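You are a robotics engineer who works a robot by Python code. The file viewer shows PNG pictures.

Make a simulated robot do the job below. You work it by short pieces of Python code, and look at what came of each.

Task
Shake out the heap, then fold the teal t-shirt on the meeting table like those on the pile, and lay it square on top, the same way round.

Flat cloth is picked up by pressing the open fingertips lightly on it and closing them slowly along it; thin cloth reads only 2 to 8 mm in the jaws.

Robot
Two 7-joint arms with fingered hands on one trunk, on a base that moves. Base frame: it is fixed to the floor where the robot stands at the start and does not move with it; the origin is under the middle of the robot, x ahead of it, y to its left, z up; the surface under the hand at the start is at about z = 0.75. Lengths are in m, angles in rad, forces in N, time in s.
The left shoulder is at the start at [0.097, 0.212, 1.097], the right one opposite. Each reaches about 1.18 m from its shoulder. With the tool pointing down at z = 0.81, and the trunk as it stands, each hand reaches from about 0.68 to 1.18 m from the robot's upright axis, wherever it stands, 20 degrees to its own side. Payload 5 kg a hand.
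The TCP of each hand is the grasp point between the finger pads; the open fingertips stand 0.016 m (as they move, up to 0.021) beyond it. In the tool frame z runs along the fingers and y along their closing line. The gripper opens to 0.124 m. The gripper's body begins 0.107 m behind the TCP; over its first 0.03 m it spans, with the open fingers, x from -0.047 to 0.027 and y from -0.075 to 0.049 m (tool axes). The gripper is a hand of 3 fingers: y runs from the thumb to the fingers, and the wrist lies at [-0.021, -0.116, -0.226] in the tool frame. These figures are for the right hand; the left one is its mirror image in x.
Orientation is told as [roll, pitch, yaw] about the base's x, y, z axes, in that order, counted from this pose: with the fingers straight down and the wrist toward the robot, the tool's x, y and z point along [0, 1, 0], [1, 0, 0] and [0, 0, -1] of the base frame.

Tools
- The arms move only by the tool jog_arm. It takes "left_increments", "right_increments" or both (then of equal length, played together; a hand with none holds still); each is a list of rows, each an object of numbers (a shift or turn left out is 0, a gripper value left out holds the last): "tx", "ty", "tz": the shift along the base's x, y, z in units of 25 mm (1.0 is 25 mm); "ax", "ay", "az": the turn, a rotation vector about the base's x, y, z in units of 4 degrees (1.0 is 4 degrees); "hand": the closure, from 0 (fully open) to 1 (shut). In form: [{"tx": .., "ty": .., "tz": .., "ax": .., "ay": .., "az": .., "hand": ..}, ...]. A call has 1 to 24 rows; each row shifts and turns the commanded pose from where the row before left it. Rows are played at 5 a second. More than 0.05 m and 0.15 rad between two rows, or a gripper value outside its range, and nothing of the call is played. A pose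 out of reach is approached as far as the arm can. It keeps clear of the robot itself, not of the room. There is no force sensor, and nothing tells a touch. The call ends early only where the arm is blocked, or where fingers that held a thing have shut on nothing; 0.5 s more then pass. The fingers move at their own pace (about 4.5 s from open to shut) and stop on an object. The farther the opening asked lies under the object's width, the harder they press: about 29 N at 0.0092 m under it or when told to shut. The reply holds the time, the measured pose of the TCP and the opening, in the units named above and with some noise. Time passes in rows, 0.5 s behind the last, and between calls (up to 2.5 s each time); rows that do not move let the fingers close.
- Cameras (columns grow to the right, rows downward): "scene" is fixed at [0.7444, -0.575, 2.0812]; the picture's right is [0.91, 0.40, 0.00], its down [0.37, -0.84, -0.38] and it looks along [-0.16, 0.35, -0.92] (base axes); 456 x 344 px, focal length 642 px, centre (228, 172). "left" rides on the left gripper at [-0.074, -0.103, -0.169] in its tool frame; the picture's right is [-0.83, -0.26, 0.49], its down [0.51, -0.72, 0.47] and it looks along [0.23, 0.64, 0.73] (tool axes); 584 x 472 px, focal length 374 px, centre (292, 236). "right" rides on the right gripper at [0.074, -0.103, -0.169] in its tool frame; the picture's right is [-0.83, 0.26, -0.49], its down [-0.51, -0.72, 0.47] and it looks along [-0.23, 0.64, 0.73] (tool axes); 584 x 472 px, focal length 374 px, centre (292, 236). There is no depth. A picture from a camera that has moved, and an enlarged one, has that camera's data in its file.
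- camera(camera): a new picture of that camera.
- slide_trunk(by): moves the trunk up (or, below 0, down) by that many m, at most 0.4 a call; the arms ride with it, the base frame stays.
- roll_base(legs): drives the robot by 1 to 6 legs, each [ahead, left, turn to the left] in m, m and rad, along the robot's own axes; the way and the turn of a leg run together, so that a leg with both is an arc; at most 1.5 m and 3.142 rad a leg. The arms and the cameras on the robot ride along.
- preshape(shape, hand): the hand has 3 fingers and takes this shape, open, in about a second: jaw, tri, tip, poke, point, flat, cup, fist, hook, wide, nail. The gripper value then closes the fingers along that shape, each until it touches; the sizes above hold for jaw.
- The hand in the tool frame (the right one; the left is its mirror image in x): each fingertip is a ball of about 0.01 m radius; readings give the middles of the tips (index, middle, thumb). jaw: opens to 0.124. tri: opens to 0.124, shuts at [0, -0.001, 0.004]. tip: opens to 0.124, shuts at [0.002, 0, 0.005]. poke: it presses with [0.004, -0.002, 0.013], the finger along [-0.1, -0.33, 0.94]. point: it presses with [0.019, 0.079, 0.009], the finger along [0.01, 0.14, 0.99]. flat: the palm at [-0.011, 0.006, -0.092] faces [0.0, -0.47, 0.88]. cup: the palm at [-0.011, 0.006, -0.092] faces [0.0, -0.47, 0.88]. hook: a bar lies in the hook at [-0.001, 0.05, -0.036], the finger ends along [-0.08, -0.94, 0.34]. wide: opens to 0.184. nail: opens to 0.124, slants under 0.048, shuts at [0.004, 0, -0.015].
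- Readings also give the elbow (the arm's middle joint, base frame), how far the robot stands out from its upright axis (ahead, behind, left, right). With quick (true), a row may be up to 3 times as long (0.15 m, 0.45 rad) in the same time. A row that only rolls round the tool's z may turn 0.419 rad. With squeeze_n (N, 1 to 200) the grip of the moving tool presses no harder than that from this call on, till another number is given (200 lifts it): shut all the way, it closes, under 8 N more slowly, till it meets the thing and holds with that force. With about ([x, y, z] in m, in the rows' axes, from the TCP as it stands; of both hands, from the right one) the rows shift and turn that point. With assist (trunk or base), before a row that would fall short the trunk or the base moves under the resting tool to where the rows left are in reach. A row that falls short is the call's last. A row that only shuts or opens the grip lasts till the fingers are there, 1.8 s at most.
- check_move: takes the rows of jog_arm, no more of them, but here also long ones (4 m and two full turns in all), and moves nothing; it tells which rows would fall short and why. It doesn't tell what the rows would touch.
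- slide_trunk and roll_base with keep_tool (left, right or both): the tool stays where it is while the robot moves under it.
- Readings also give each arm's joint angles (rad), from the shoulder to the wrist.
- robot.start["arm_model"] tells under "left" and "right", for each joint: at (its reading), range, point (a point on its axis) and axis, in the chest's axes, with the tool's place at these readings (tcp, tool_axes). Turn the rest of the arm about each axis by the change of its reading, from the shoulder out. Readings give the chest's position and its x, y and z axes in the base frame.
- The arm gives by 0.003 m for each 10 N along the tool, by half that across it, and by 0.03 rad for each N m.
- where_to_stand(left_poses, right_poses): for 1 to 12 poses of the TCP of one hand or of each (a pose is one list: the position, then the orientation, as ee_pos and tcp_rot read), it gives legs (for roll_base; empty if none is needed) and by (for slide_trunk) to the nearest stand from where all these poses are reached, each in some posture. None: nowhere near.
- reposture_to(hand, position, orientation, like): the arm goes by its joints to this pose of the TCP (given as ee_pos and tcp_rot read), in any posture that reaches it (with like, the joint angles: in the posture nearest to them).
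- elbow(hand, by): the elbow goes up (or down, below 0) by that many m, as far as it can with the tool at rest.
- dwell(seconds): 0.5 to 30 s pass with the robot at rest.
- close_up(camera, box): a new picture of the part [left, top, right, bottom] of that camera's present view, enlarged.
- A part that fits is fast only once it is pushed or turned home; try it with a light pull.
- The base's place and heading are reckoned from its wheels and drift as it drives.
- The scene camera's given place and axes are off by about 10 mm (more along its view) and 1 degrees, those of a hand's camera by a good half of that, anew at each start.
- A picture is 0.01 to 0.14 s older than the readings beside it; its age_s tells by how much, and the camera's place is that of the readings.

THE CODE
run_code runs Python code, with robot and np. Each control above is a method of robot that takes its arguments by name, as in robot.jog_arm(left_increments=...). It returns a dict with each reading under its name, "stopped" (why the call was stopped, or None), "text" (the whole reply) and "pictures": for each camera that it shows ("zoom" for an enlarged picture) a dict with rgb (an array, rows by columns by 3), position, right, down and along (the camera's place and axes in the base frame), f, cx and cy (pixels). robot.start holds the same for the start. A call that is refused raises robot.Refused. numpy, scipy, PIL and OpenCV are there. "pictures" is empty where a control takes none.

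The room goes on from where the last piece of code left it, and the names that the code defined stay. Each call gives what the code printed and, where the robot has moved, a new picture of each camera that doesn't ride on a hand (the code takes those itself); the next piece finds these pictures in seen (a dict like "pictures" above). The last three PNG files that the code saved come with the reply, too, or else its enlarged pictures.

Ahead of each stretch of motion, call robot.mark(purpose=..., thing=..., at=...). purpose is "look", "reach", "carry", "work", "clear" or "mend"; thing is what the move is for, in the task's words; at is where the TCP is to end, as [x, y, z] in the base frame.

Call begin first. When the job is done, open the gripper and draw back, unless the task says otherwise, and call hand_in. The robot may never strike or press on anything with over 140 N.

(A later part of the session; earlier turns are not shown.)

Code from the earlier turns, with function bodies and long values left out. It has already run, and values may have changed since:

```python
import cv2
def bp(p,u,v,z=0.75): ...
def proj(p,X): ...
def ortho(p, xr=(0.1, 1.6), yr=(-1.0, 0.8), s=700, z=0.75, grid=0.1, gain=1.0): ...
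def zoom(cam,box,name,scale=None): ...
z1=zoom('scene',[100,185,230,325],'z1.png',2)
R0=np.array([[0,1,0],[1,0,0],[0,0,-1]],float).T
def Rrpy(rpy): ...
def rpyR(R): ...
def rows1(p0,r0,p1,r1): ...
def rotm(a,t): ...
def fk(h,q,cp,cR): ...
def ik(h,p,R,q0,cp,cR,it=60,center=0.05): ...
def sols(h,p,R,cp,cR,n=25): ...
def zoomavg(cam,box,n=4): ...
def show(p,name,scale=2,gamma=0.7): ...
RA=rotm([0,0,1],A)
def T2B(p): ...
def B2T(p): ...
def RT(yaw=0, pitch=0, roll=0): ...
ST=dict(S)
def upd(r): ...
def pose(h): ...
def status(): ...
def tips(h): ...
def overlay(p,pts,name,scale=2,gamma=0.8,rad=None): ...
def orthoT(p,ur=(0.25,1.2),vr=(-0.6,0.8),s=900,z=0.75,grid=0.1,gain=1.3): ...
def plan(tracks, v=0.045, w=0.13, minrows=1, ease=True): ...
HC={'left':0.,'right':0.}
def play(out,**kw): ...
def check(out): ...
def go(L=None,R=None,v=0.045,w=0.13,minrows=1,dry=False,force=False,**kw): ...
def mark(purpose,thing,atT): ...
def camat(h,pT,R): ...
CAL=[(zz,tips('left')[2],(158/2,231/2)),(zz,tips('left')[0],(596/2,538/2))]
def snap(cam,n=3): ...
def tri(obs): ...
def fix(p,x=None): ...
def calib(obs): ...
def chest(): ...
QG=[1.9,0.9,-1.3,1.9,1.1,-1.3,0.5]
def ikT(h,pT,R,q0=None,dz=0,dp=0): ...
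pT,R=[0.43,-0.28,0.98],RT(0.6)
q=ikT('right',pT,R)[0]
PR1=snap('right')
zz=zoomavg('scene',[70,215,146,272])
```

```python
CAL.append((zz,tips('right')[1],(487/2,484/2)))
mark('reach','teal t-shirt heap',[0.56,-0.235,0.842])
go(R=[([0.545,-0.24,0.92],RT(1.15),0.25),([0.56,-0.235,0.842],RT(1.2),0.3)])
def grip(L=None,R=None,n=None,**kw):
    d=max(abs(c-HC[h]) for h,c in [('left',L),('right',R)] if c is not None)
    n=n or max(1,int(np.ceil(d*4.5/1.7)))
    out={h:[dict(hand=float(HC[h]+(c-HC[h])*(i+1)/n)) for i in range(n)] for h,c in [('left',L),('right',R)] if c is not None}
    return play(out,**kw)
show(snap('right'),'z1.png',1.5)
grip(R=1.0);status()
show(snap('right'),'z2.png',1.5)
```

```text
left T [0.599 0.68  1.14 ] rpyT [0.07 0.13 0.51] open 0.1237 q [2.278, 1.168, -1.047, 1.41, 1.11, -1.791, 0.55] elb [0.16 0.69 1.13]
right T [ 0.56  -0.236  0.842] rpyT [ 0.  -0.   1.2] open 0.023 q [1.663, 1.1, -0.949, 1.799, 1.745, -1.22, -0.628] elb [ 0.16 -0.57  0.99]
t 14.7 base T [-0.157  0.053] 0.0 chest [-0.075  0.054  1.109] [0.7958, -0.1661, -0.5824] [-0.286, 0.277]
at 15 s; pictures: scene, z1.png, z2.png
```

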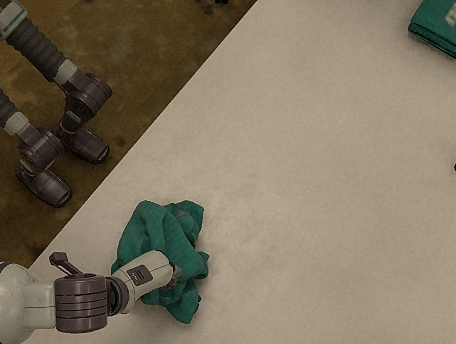

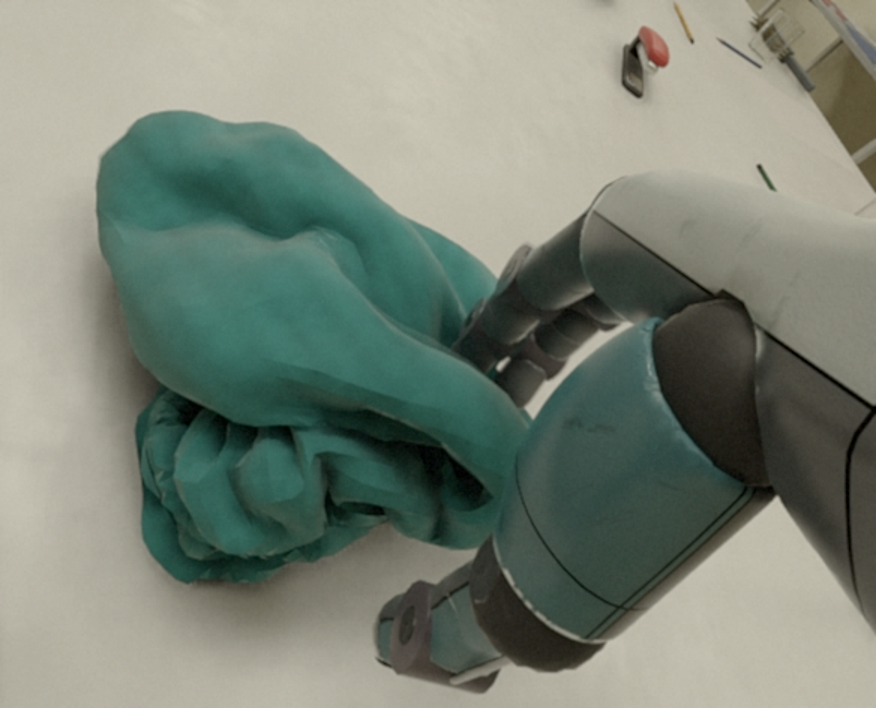

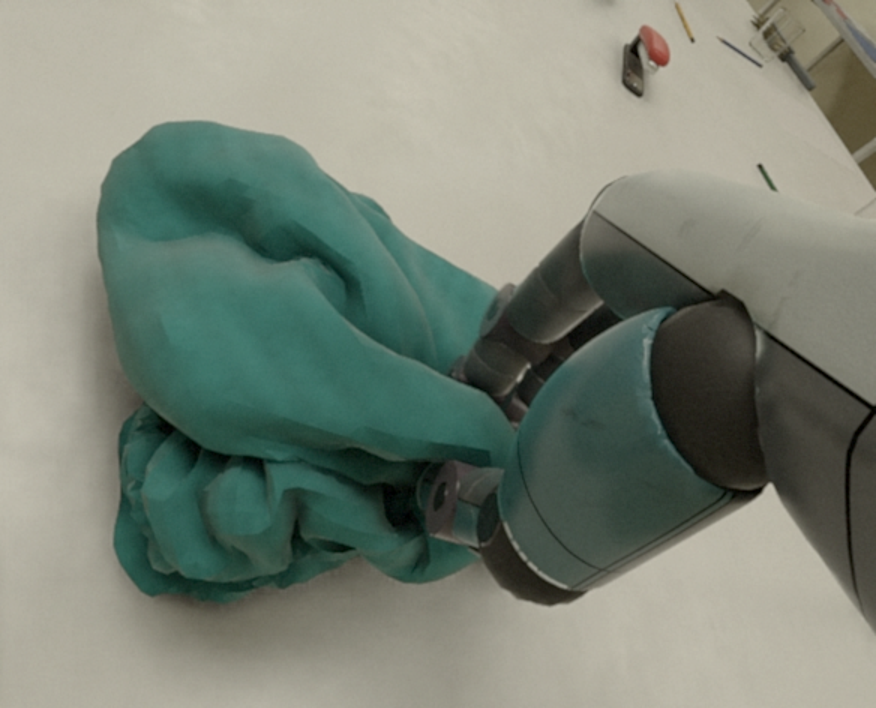

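```python
def RL(yaw=0,tilt=0,roll=0): return RA@rotm([0,0,1],yaw)@rotm([0,1,0],-tilt)@rotm([1,0,0],roll)@R0
Lp,LR=[0.45,0.52,1.08],RL(-1.1,0.7)
print(proj(camat('left',Lp,LR),[T2B([0.6,0,z]) for z in (0.75,1.0,1.25,1.55)]),ikT('left',Lp,LR))
mark('work','teal t-shirt: lift and shake out',[0.6,0.0,1.55])
go(R=[([0.57,-0.19,1.0],RL(1.1,0.0)),([0.6,0.0,1.55],RL(0.8,0.6))],L=[([0.56,0.66,1.13],RL(0.1,0.1)),(Lp,LR)])
status()
show(snap('left'),'z1.png',2);show(snap('right'),'z2.png',1.5)
```

```text
[[454.821 302.55 ]
 [390.94  196.392]
 [320.16   78.768]
 [224.435 -80.311]] (array([ 2.17,  1.68, -1.38,  1.77,  2.82, -1.07, -1.25]), np.float64(0.0), np.float64(0.04), array([-0.07,  0.74,  1.1 ]))
left T [0.45 0.52 1.08] rpyT [ 0.01 -0.7  -1.1 ] open 0.1237 q [2.03, 1.686, -1.257, 1.772, 2.848, -1.061, -1.278] elb [-0.08  0.74  1.11]
right T [0.6  0.   1.55] rpyT [ 0.01 -0.6   0.8 ] open 0.006 q [2.611, 0.501, -0.805, 1.307, 1.541, -1.349, 0.171] elb [ 0.33 -0.37  1.3 ]
t 19.1 base T [-0.157  0.053] 0.0 chest [-0.075  0.053  1.109] [0.7957, -0.166, -0.5825] [-0.286, 0.277]
at 22 s; pictures: scene, z1.png, z2.png
```

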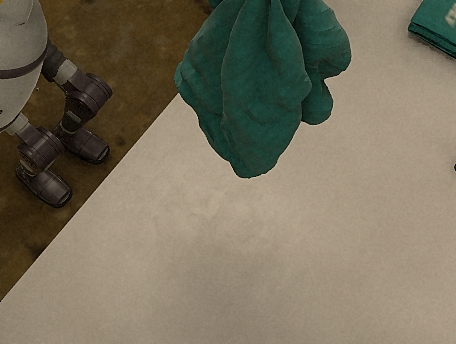

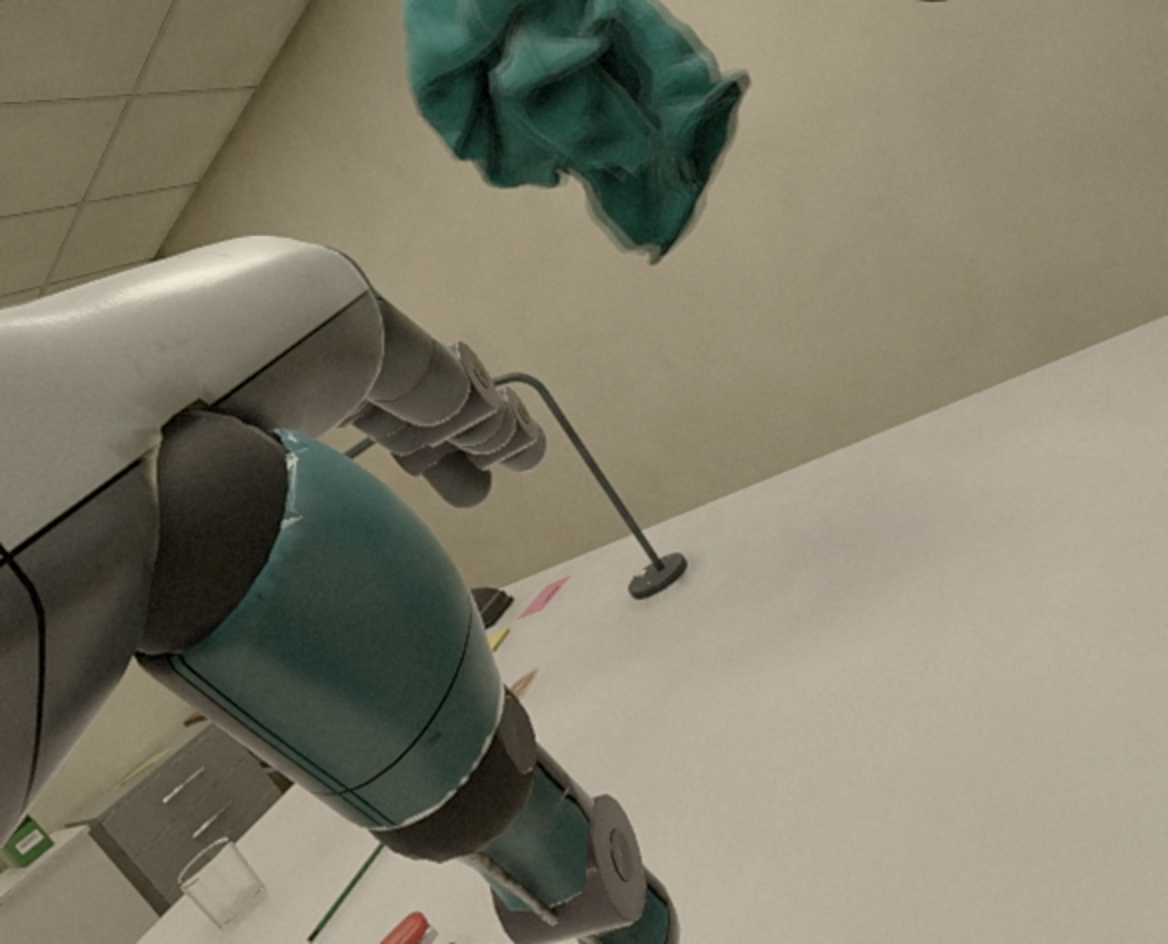

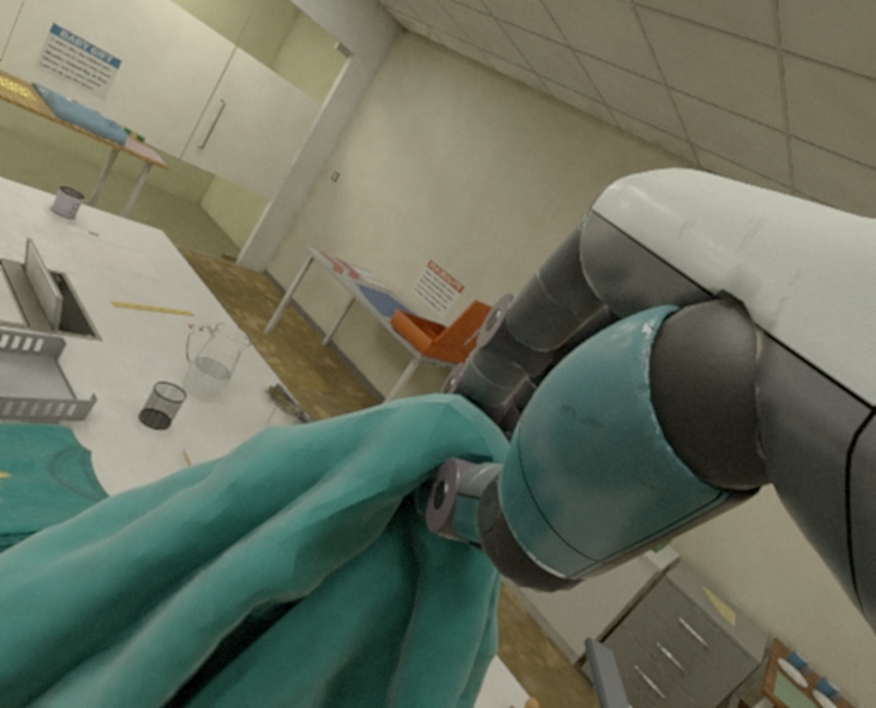

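```python
def rowsT(ds):
    out=[]
    for d in ds:
        a=T2B(d)/0.025;out.append(dict(tx=float(a[0]),ty=float(a[1]),tz=float(a[2])))
    return out
mark('work','teal t-shirt: shake out',[0.6,0.0,1.38])
ds=[(0,0,-0.14),(0,0,0),(0,0,0.14),(0,0,-0.145),(0,0,0),(0,0,0.14),(0,0,-0.145),(0,0,0),(0,0,0.125),(0,0,-0.145),(0,0,0)]
r=play({'right':rowsT(ds)},quick=True);status()
```

```text
left T [0.451 0.52  1.08 ] rpyT [ 0.01 -0.7  -1.1 ] open 0.1237 q [2.032, 1.686, -1.255, 1.772, 2.847, -1.061, -1.272] elb [-0.08  0.74  1.11]
right T [0.6   0.001 1.38 ] rpyT [ 0.  -0.6  0.8] open 0.006 q [2.337, 0.684, -0.82, 1.71, 1.473, -1.185, 0.302] elb [ 0.32 -0.44  1.18]
t 26.0 base T [-0.157  0.053] 0.0 chest [-0.074  0.053  1.108] [0.795, -0.1657, -0.5836] [-0.286, 0.277]
at 26 s; pictures: scene
```

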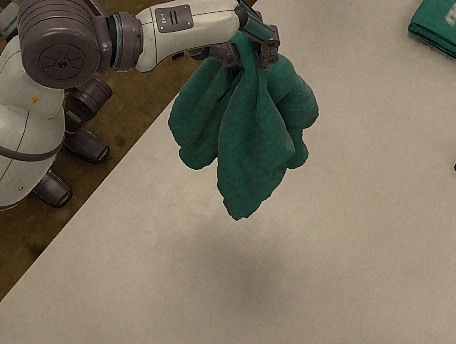

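```python
PLa=snap('left',1);show(PLa,'z1.png',2,0.6)
PSa=fix(zoomavg('scene',[140,0,380,220],1));show(PSa,'z2.png',2.5,0.6)
show(zoomavg('left',[220,0,460,220],1),'z3.png',2,0.55)
```

```text
at 28 s; pictures: z1.png, z2.png, z3.png
```

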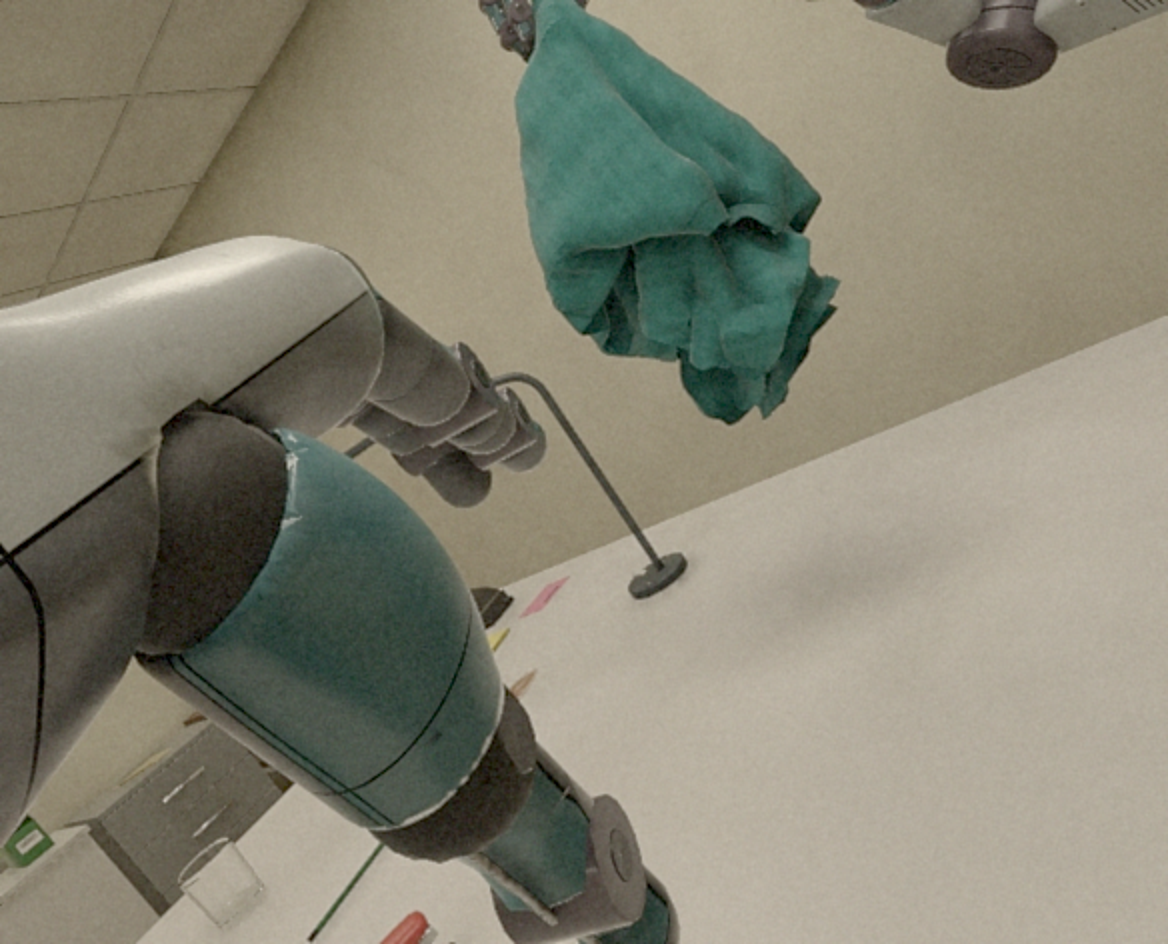

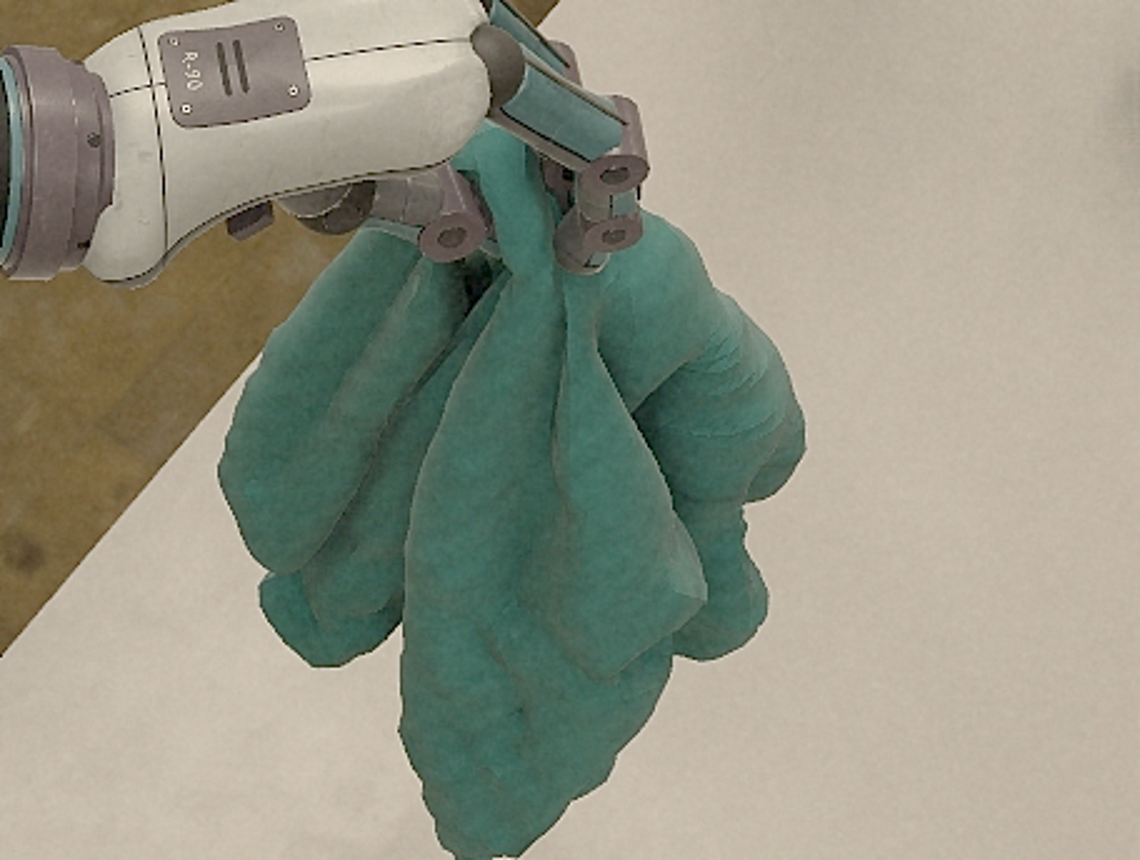

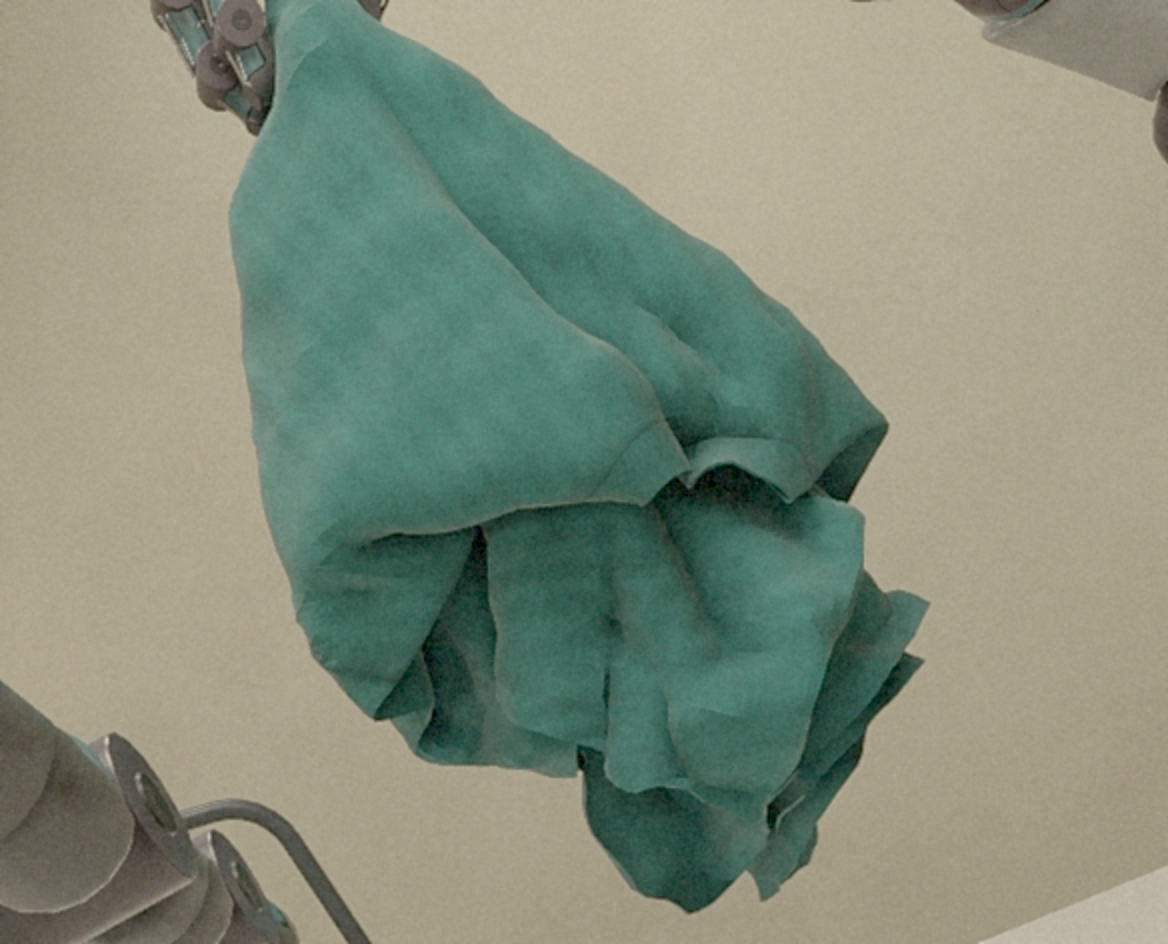

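```python
def upright(p,name,scale=2,gamma=0.6,center=None):
    # virtual camera with the same view direction but with z up
    H,W=p['rgb'].shape[:2]
    a=p['along']+p['right']*(W/2-p['cx'])/p['f']+p['down']*(H/2-p['cy'])/p['f'];a/=np.linalg.norm(a)
    r=np.cross(a,[0,0,1.]);r/=np.linalg.norm(r);d=np.cross(a,r)
    f=p['f']*scale;Wn,Hn=int(W*scale),int(H*scale*1.1)
    uu,vv=np.meshgrid(np.arange(Wn)+.5,np.arange(Hn)+.5)
    X=p['position']+a+r*((uu-Wn/2)/f)[...,None]+d*((vv-Hn/2)/f)[...,None]
    uv=proj(p,X)
    img=cv2.remap(p['rgb'],(uv[...,0]-.5).astype(np.float32),(uv[...,1]-.5).astype(np.float32),cv2.INTER_CUBIC)
    q=dict(rgb=img,position=p['position'],along=a,right=r,down=d,f=f,cx=Wn/2,cy=Hn/2);show(q,name,1,gamma);return q
Z1=upright(zoomavg('left',[310,60,420,160],3),'z1.png',2,0.55)
Z2=upright(zoomavg('left',[240,40,440,220],3),'z2.png',2,0.55)
```

```text
at 28 s; pictures: z1.png, z2.png
```

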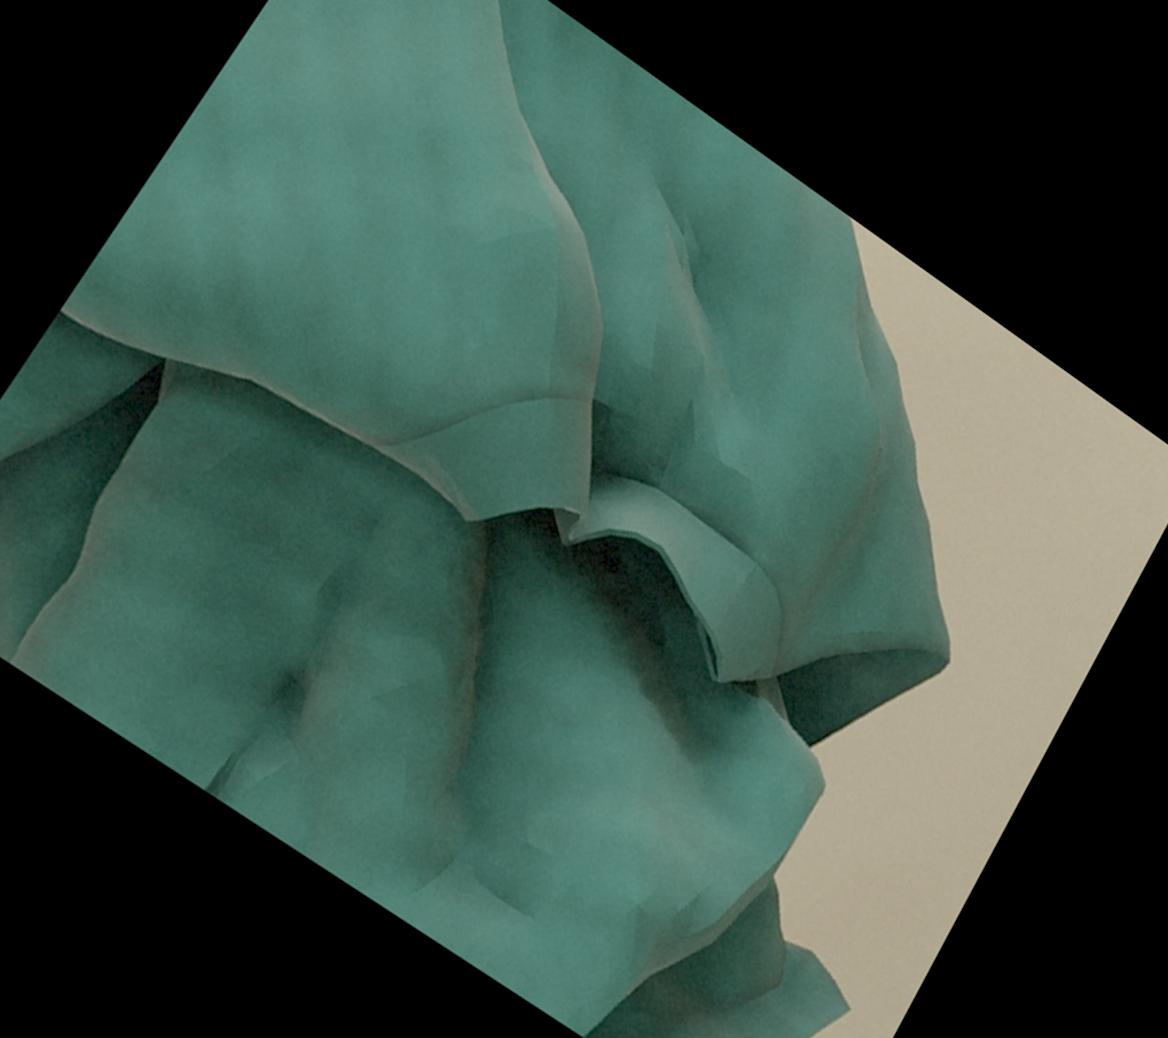

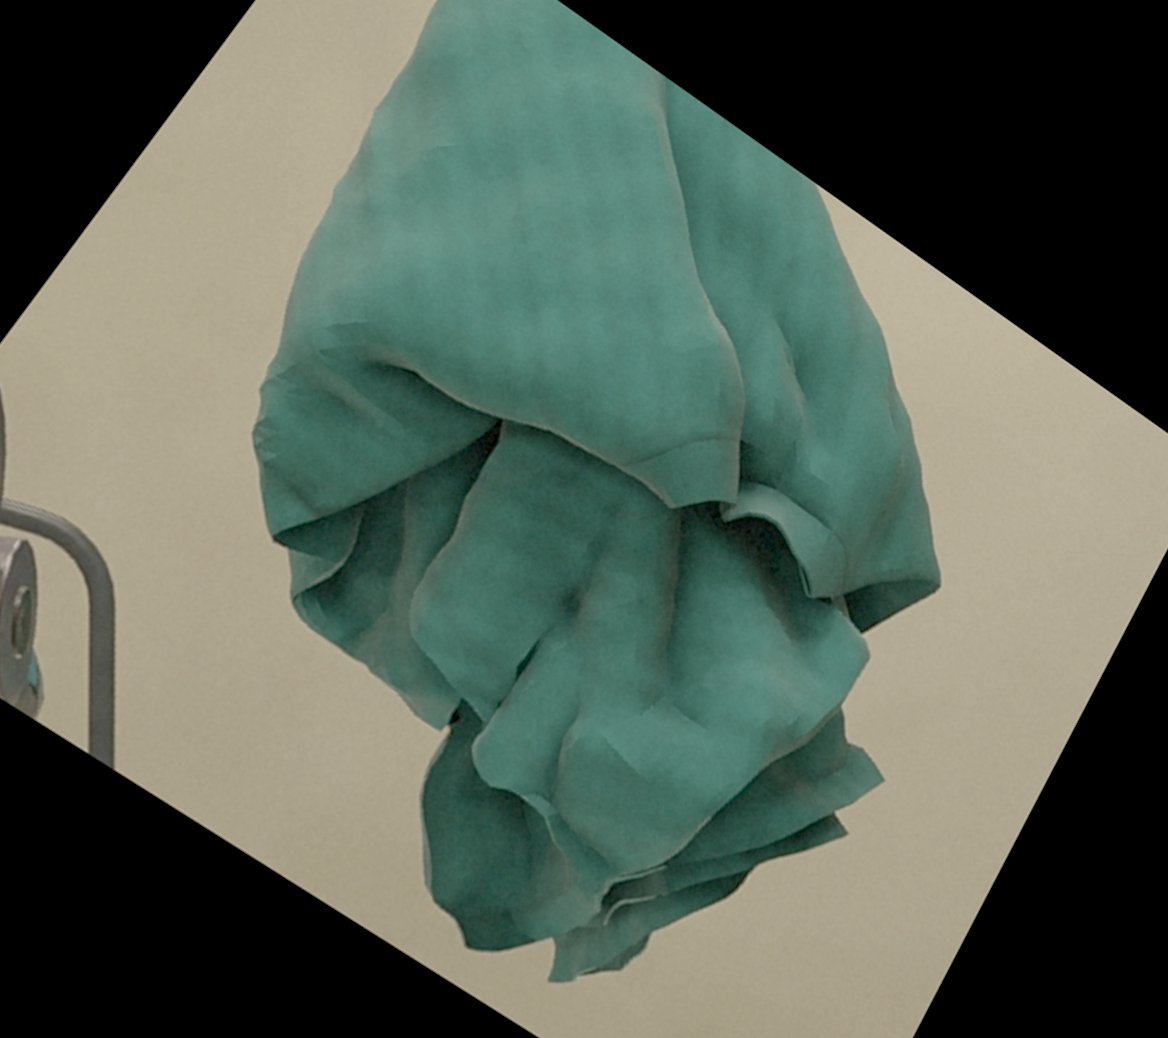

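```python
Pg0=pose('right')
mark('carry','teal t-shirt',[0.82,0.05,1.27])
go(R=[([0.82,0.05,1.27],RL(1.45,0.55))])
status()
```

```text
left T [0.451 0.52  1.08 ] rpyT [ 0.01 -0.7  -1.1 ] open 0.1237 q [2.026, 1.684, -1.251, 1.772, 2.848, -1.061, -1.274] elb [-0.08  0.74  1.11]
right T [0.818 0.049 1.268] rpyT [ 0.   -0.55  1.45] open 0.0057 q [2.44, 0.026, -0.194, 0.188, 1.375, -1.614, -1.121] elb [ 0.4  -0.17  1.25]
t 32.4 base T [-0.157  0.053] 0.0 chest [-0.074  0.053  1.108] [0.7953, -0.1659, -0.5831] [-0.286, 0.277]
at 33 s; pictures: scene
```

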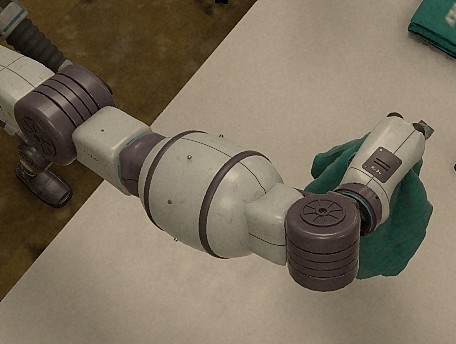

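```python
PLb=snap('left',1);show(PLb,'z1.png',2,0.6)
PSb=fix(zoomavg('scene',[200,60,440,280],1));show(PSb,'z2.png',2.5,0.6)
show(snap('right',1),'z3.png',1.5,0.6)
```

```text
at 35 s; pictures: z1.png, z2.png, z3.png
```

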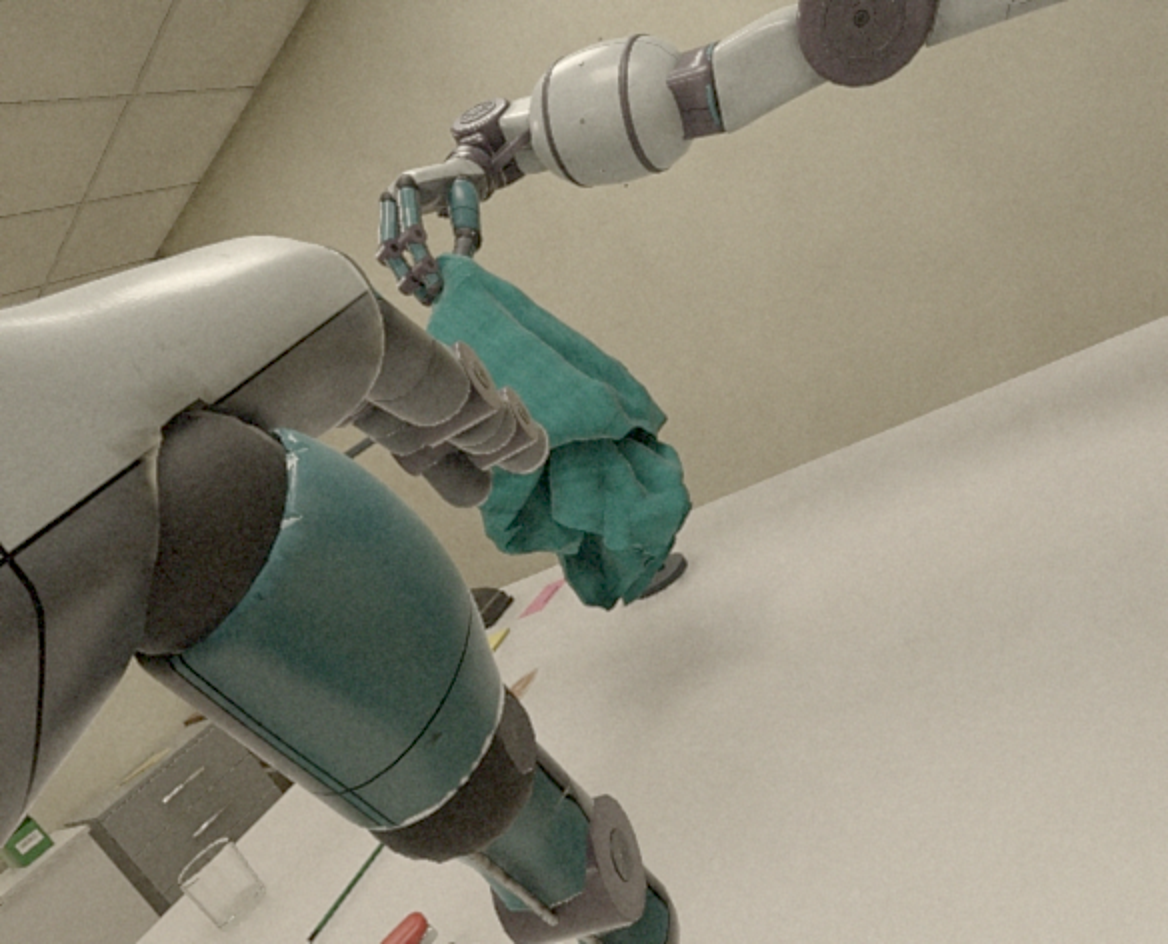

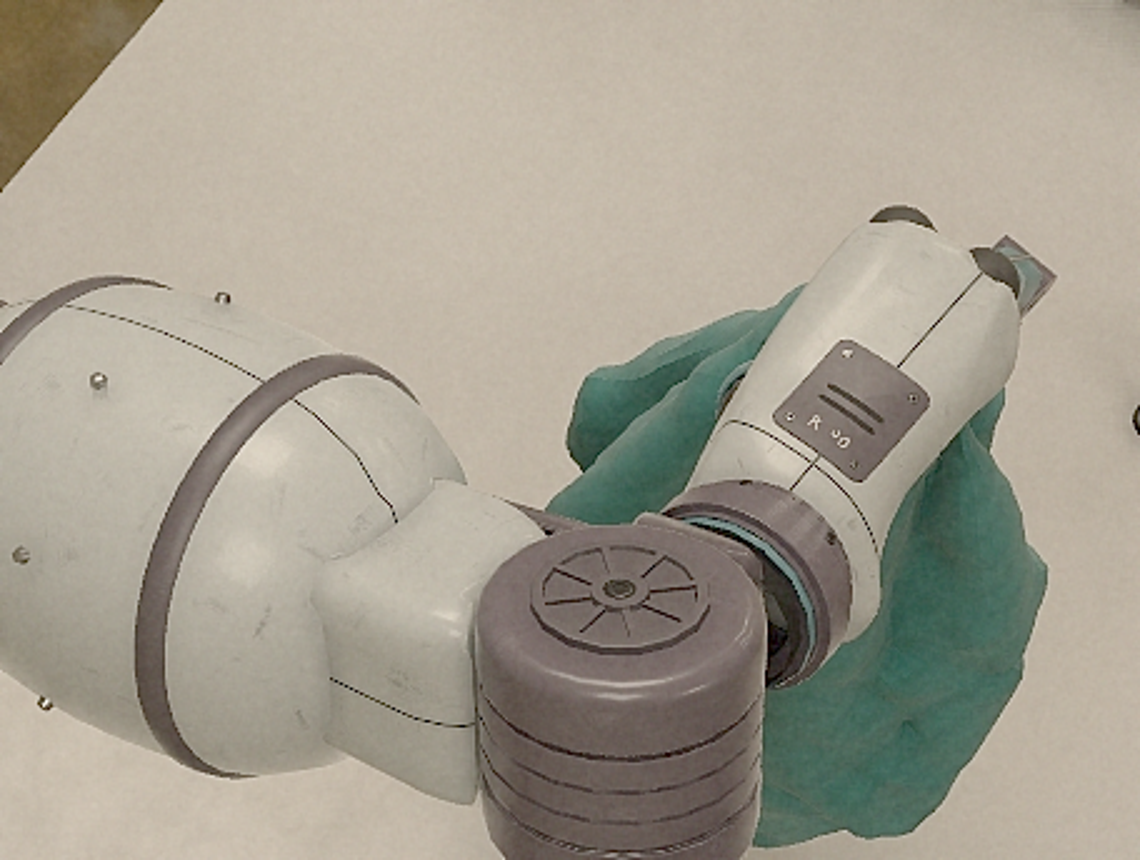

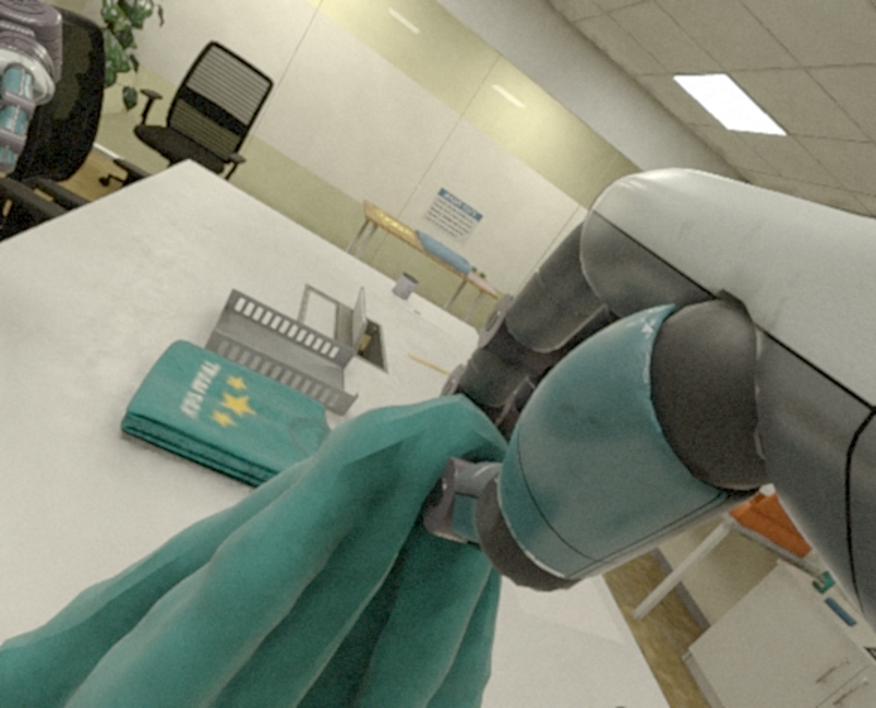

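```python
Z3=upright(zoomavg('left',[200,150,400,320],2),'z2.png',2,0.55)
Pg1=pose('right')
```

```text
at 35 s; pictures: z2.png
```

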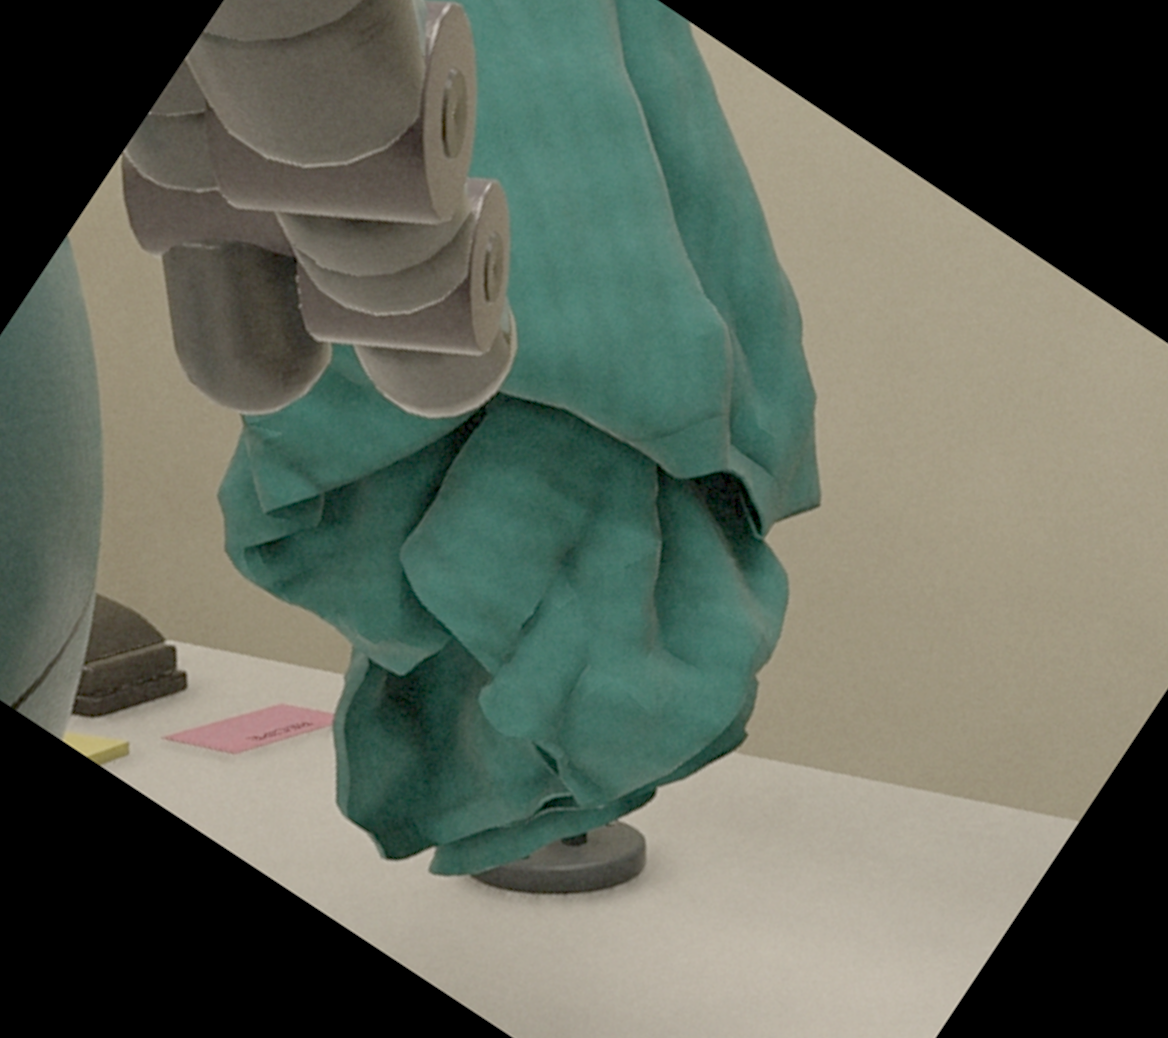

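```python
def moved(p,a,b,dyaw):
    Q=rotm([0,0,1],dyaw);q=dict(p);q['position']=b+Q@(p['position']-a)
    for k in ['right','down','along']: q[k]=Q@p[k]
    return q
Z2m=moved(Z2,Pg0[0],Pg1[0],0.65)
for nm,a,b in [('tipR',(672,507),(678,477)),('tipL',(808,595),(763,538)),('shL',(940,588),(819,503)),('slR',(275,540),(268,511)),('hem',(550,980),(432,872)),('hem2',(468,947),(385,857)),('mid',(413,632),(402,553))]:
    X,e=tri([(Z2m,a),(Z3,b)]);print(nm,(X-B2T(Pg1[0])).round(3),e)
```

```text
tipR [-0.087  0.03  -0.222] [0.0003, 0.0003]
tipL [-0.088 -0.021 -0.251] [0.0007, 0.0007]
shL [-0.065 -0.092 -0.248] [0.0015, 0.0015]
slR [ 0.014  0.13  -0.233] [0.0003, 0.0003]
hem [ 0.061  0.003 -0.404] [0.0005, 0.0005]
hem2 [ 0.048  0.043 -0.385] [0.0008, 0.0008]
mid [-0.001  0.083 -0.258] [0.0069, 0.0069]
at 35 s; pictures: none, as the robot has not moved
```

```python
mark('carry','teal t-shirt',[0.55,0.05,1.0])
go(R=[([0.81,0.05,1.15],RL(1.45,0.5)),([0.72,0.05,1.06],RL(1.45,0.45)),([0.55,0.05,1.005],RL(1.45,0.4))],v=0.04)
status()
show(snap('left',1),'z1.png',2,0.6)
```

```text
left T [0.45 0.52 1.08] rpyT [ 0.01 -0.7  -1.1 ] open 0.1237 q [2.025, 1.684, -1.253, 1.772, 2.848, -1.059, -1.278] elb [-0.08  0.74  1.11]
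right T [0.553 0.05  1.007] rpyT [-0.   -0.4   1.45] open 0.0055 q [1.51, 0.365, -0.36, 1.841, 1.503, -1.564, -0.433] elb [ 0.31 -0.32  0.84]
t 38.2 base T [-0.157  0.053] 0.0 chest [-0.075  0.054  1.11 ] [0.7962, -0.1661, -0.5818] [-0.286, 0.277]
at 39 s; pictures: scene, z1.png
```

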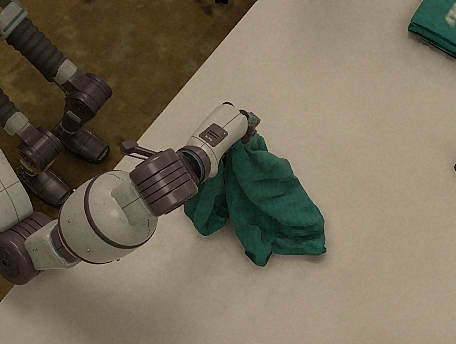

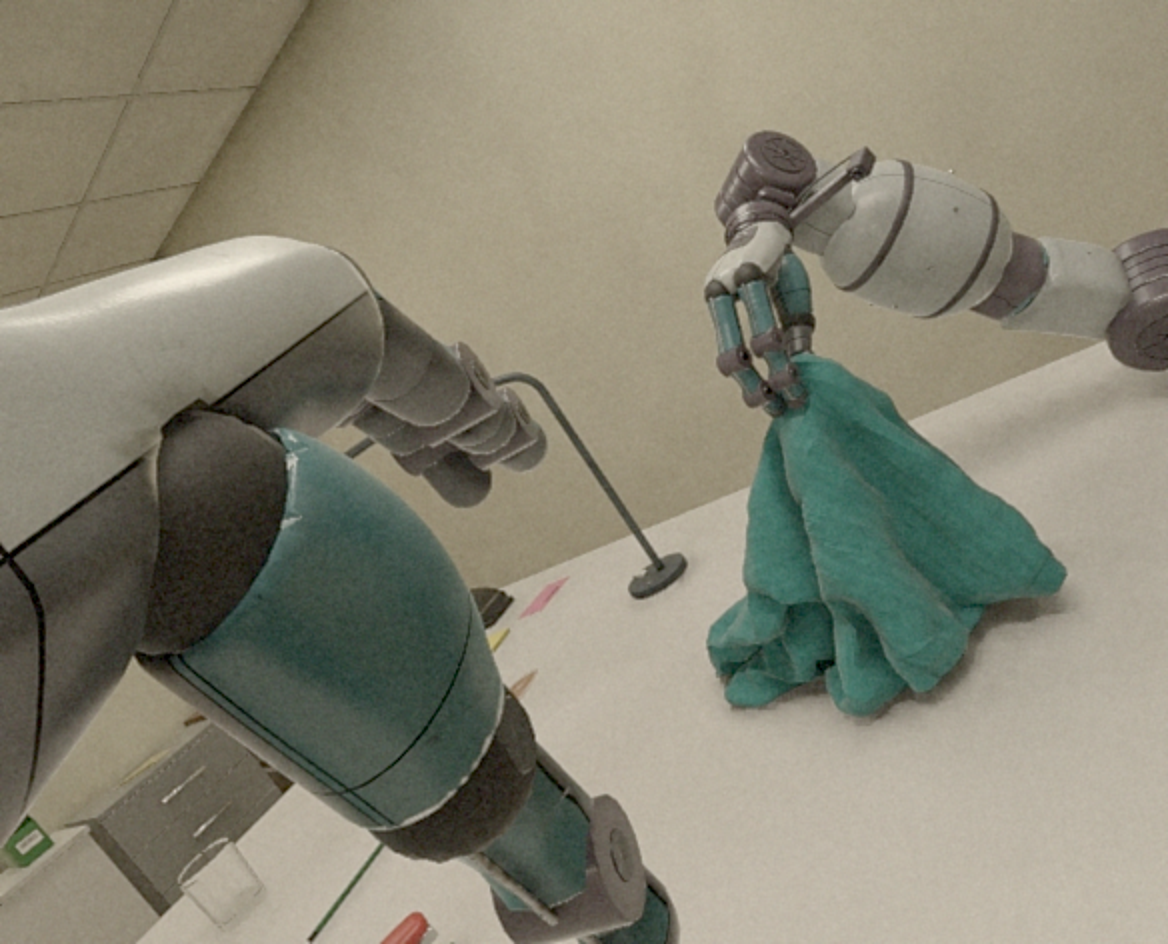

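```python
r=upd(robot.elbow(hand='right',by=0.2));status()
Z4=upright(zoomavg('left',[340,170,560,380],2),'z1.png',2,0.55)
show(fix(zoomavg('scene',[170,120,340,280],2)),'z2.png',2,0.6)
show(snap('right',1),'z3.png',1.5,0.6)
```

```text
left T [0.45 0.52 1.08] rpyT [ 0.01 -0.7  -1.1 ] open 0.1237 q [2.023, 1.684, -1.255, 1.772, 2.848, -1.059, -1.278] elb [-0.08  0.74  1.11]
right T [0.553 0.05  1.007] rpyT [-0.   -0.4   1.46] open 0.0055 q [1.955, 0.789, -1.1, 1.838, 1.97, -0.97, -0.539] elb [ 0.29 -0.48  1.03]
t 41.7 base T [-0.157  0.053] 0.0 chest [-0.075  0.053  1.11 ] [0.7962, -0.1661, -0.5818] [-0.286, 0.277]
at 42 s; pictures: scene, z1.png, z2.png, z3.png
```

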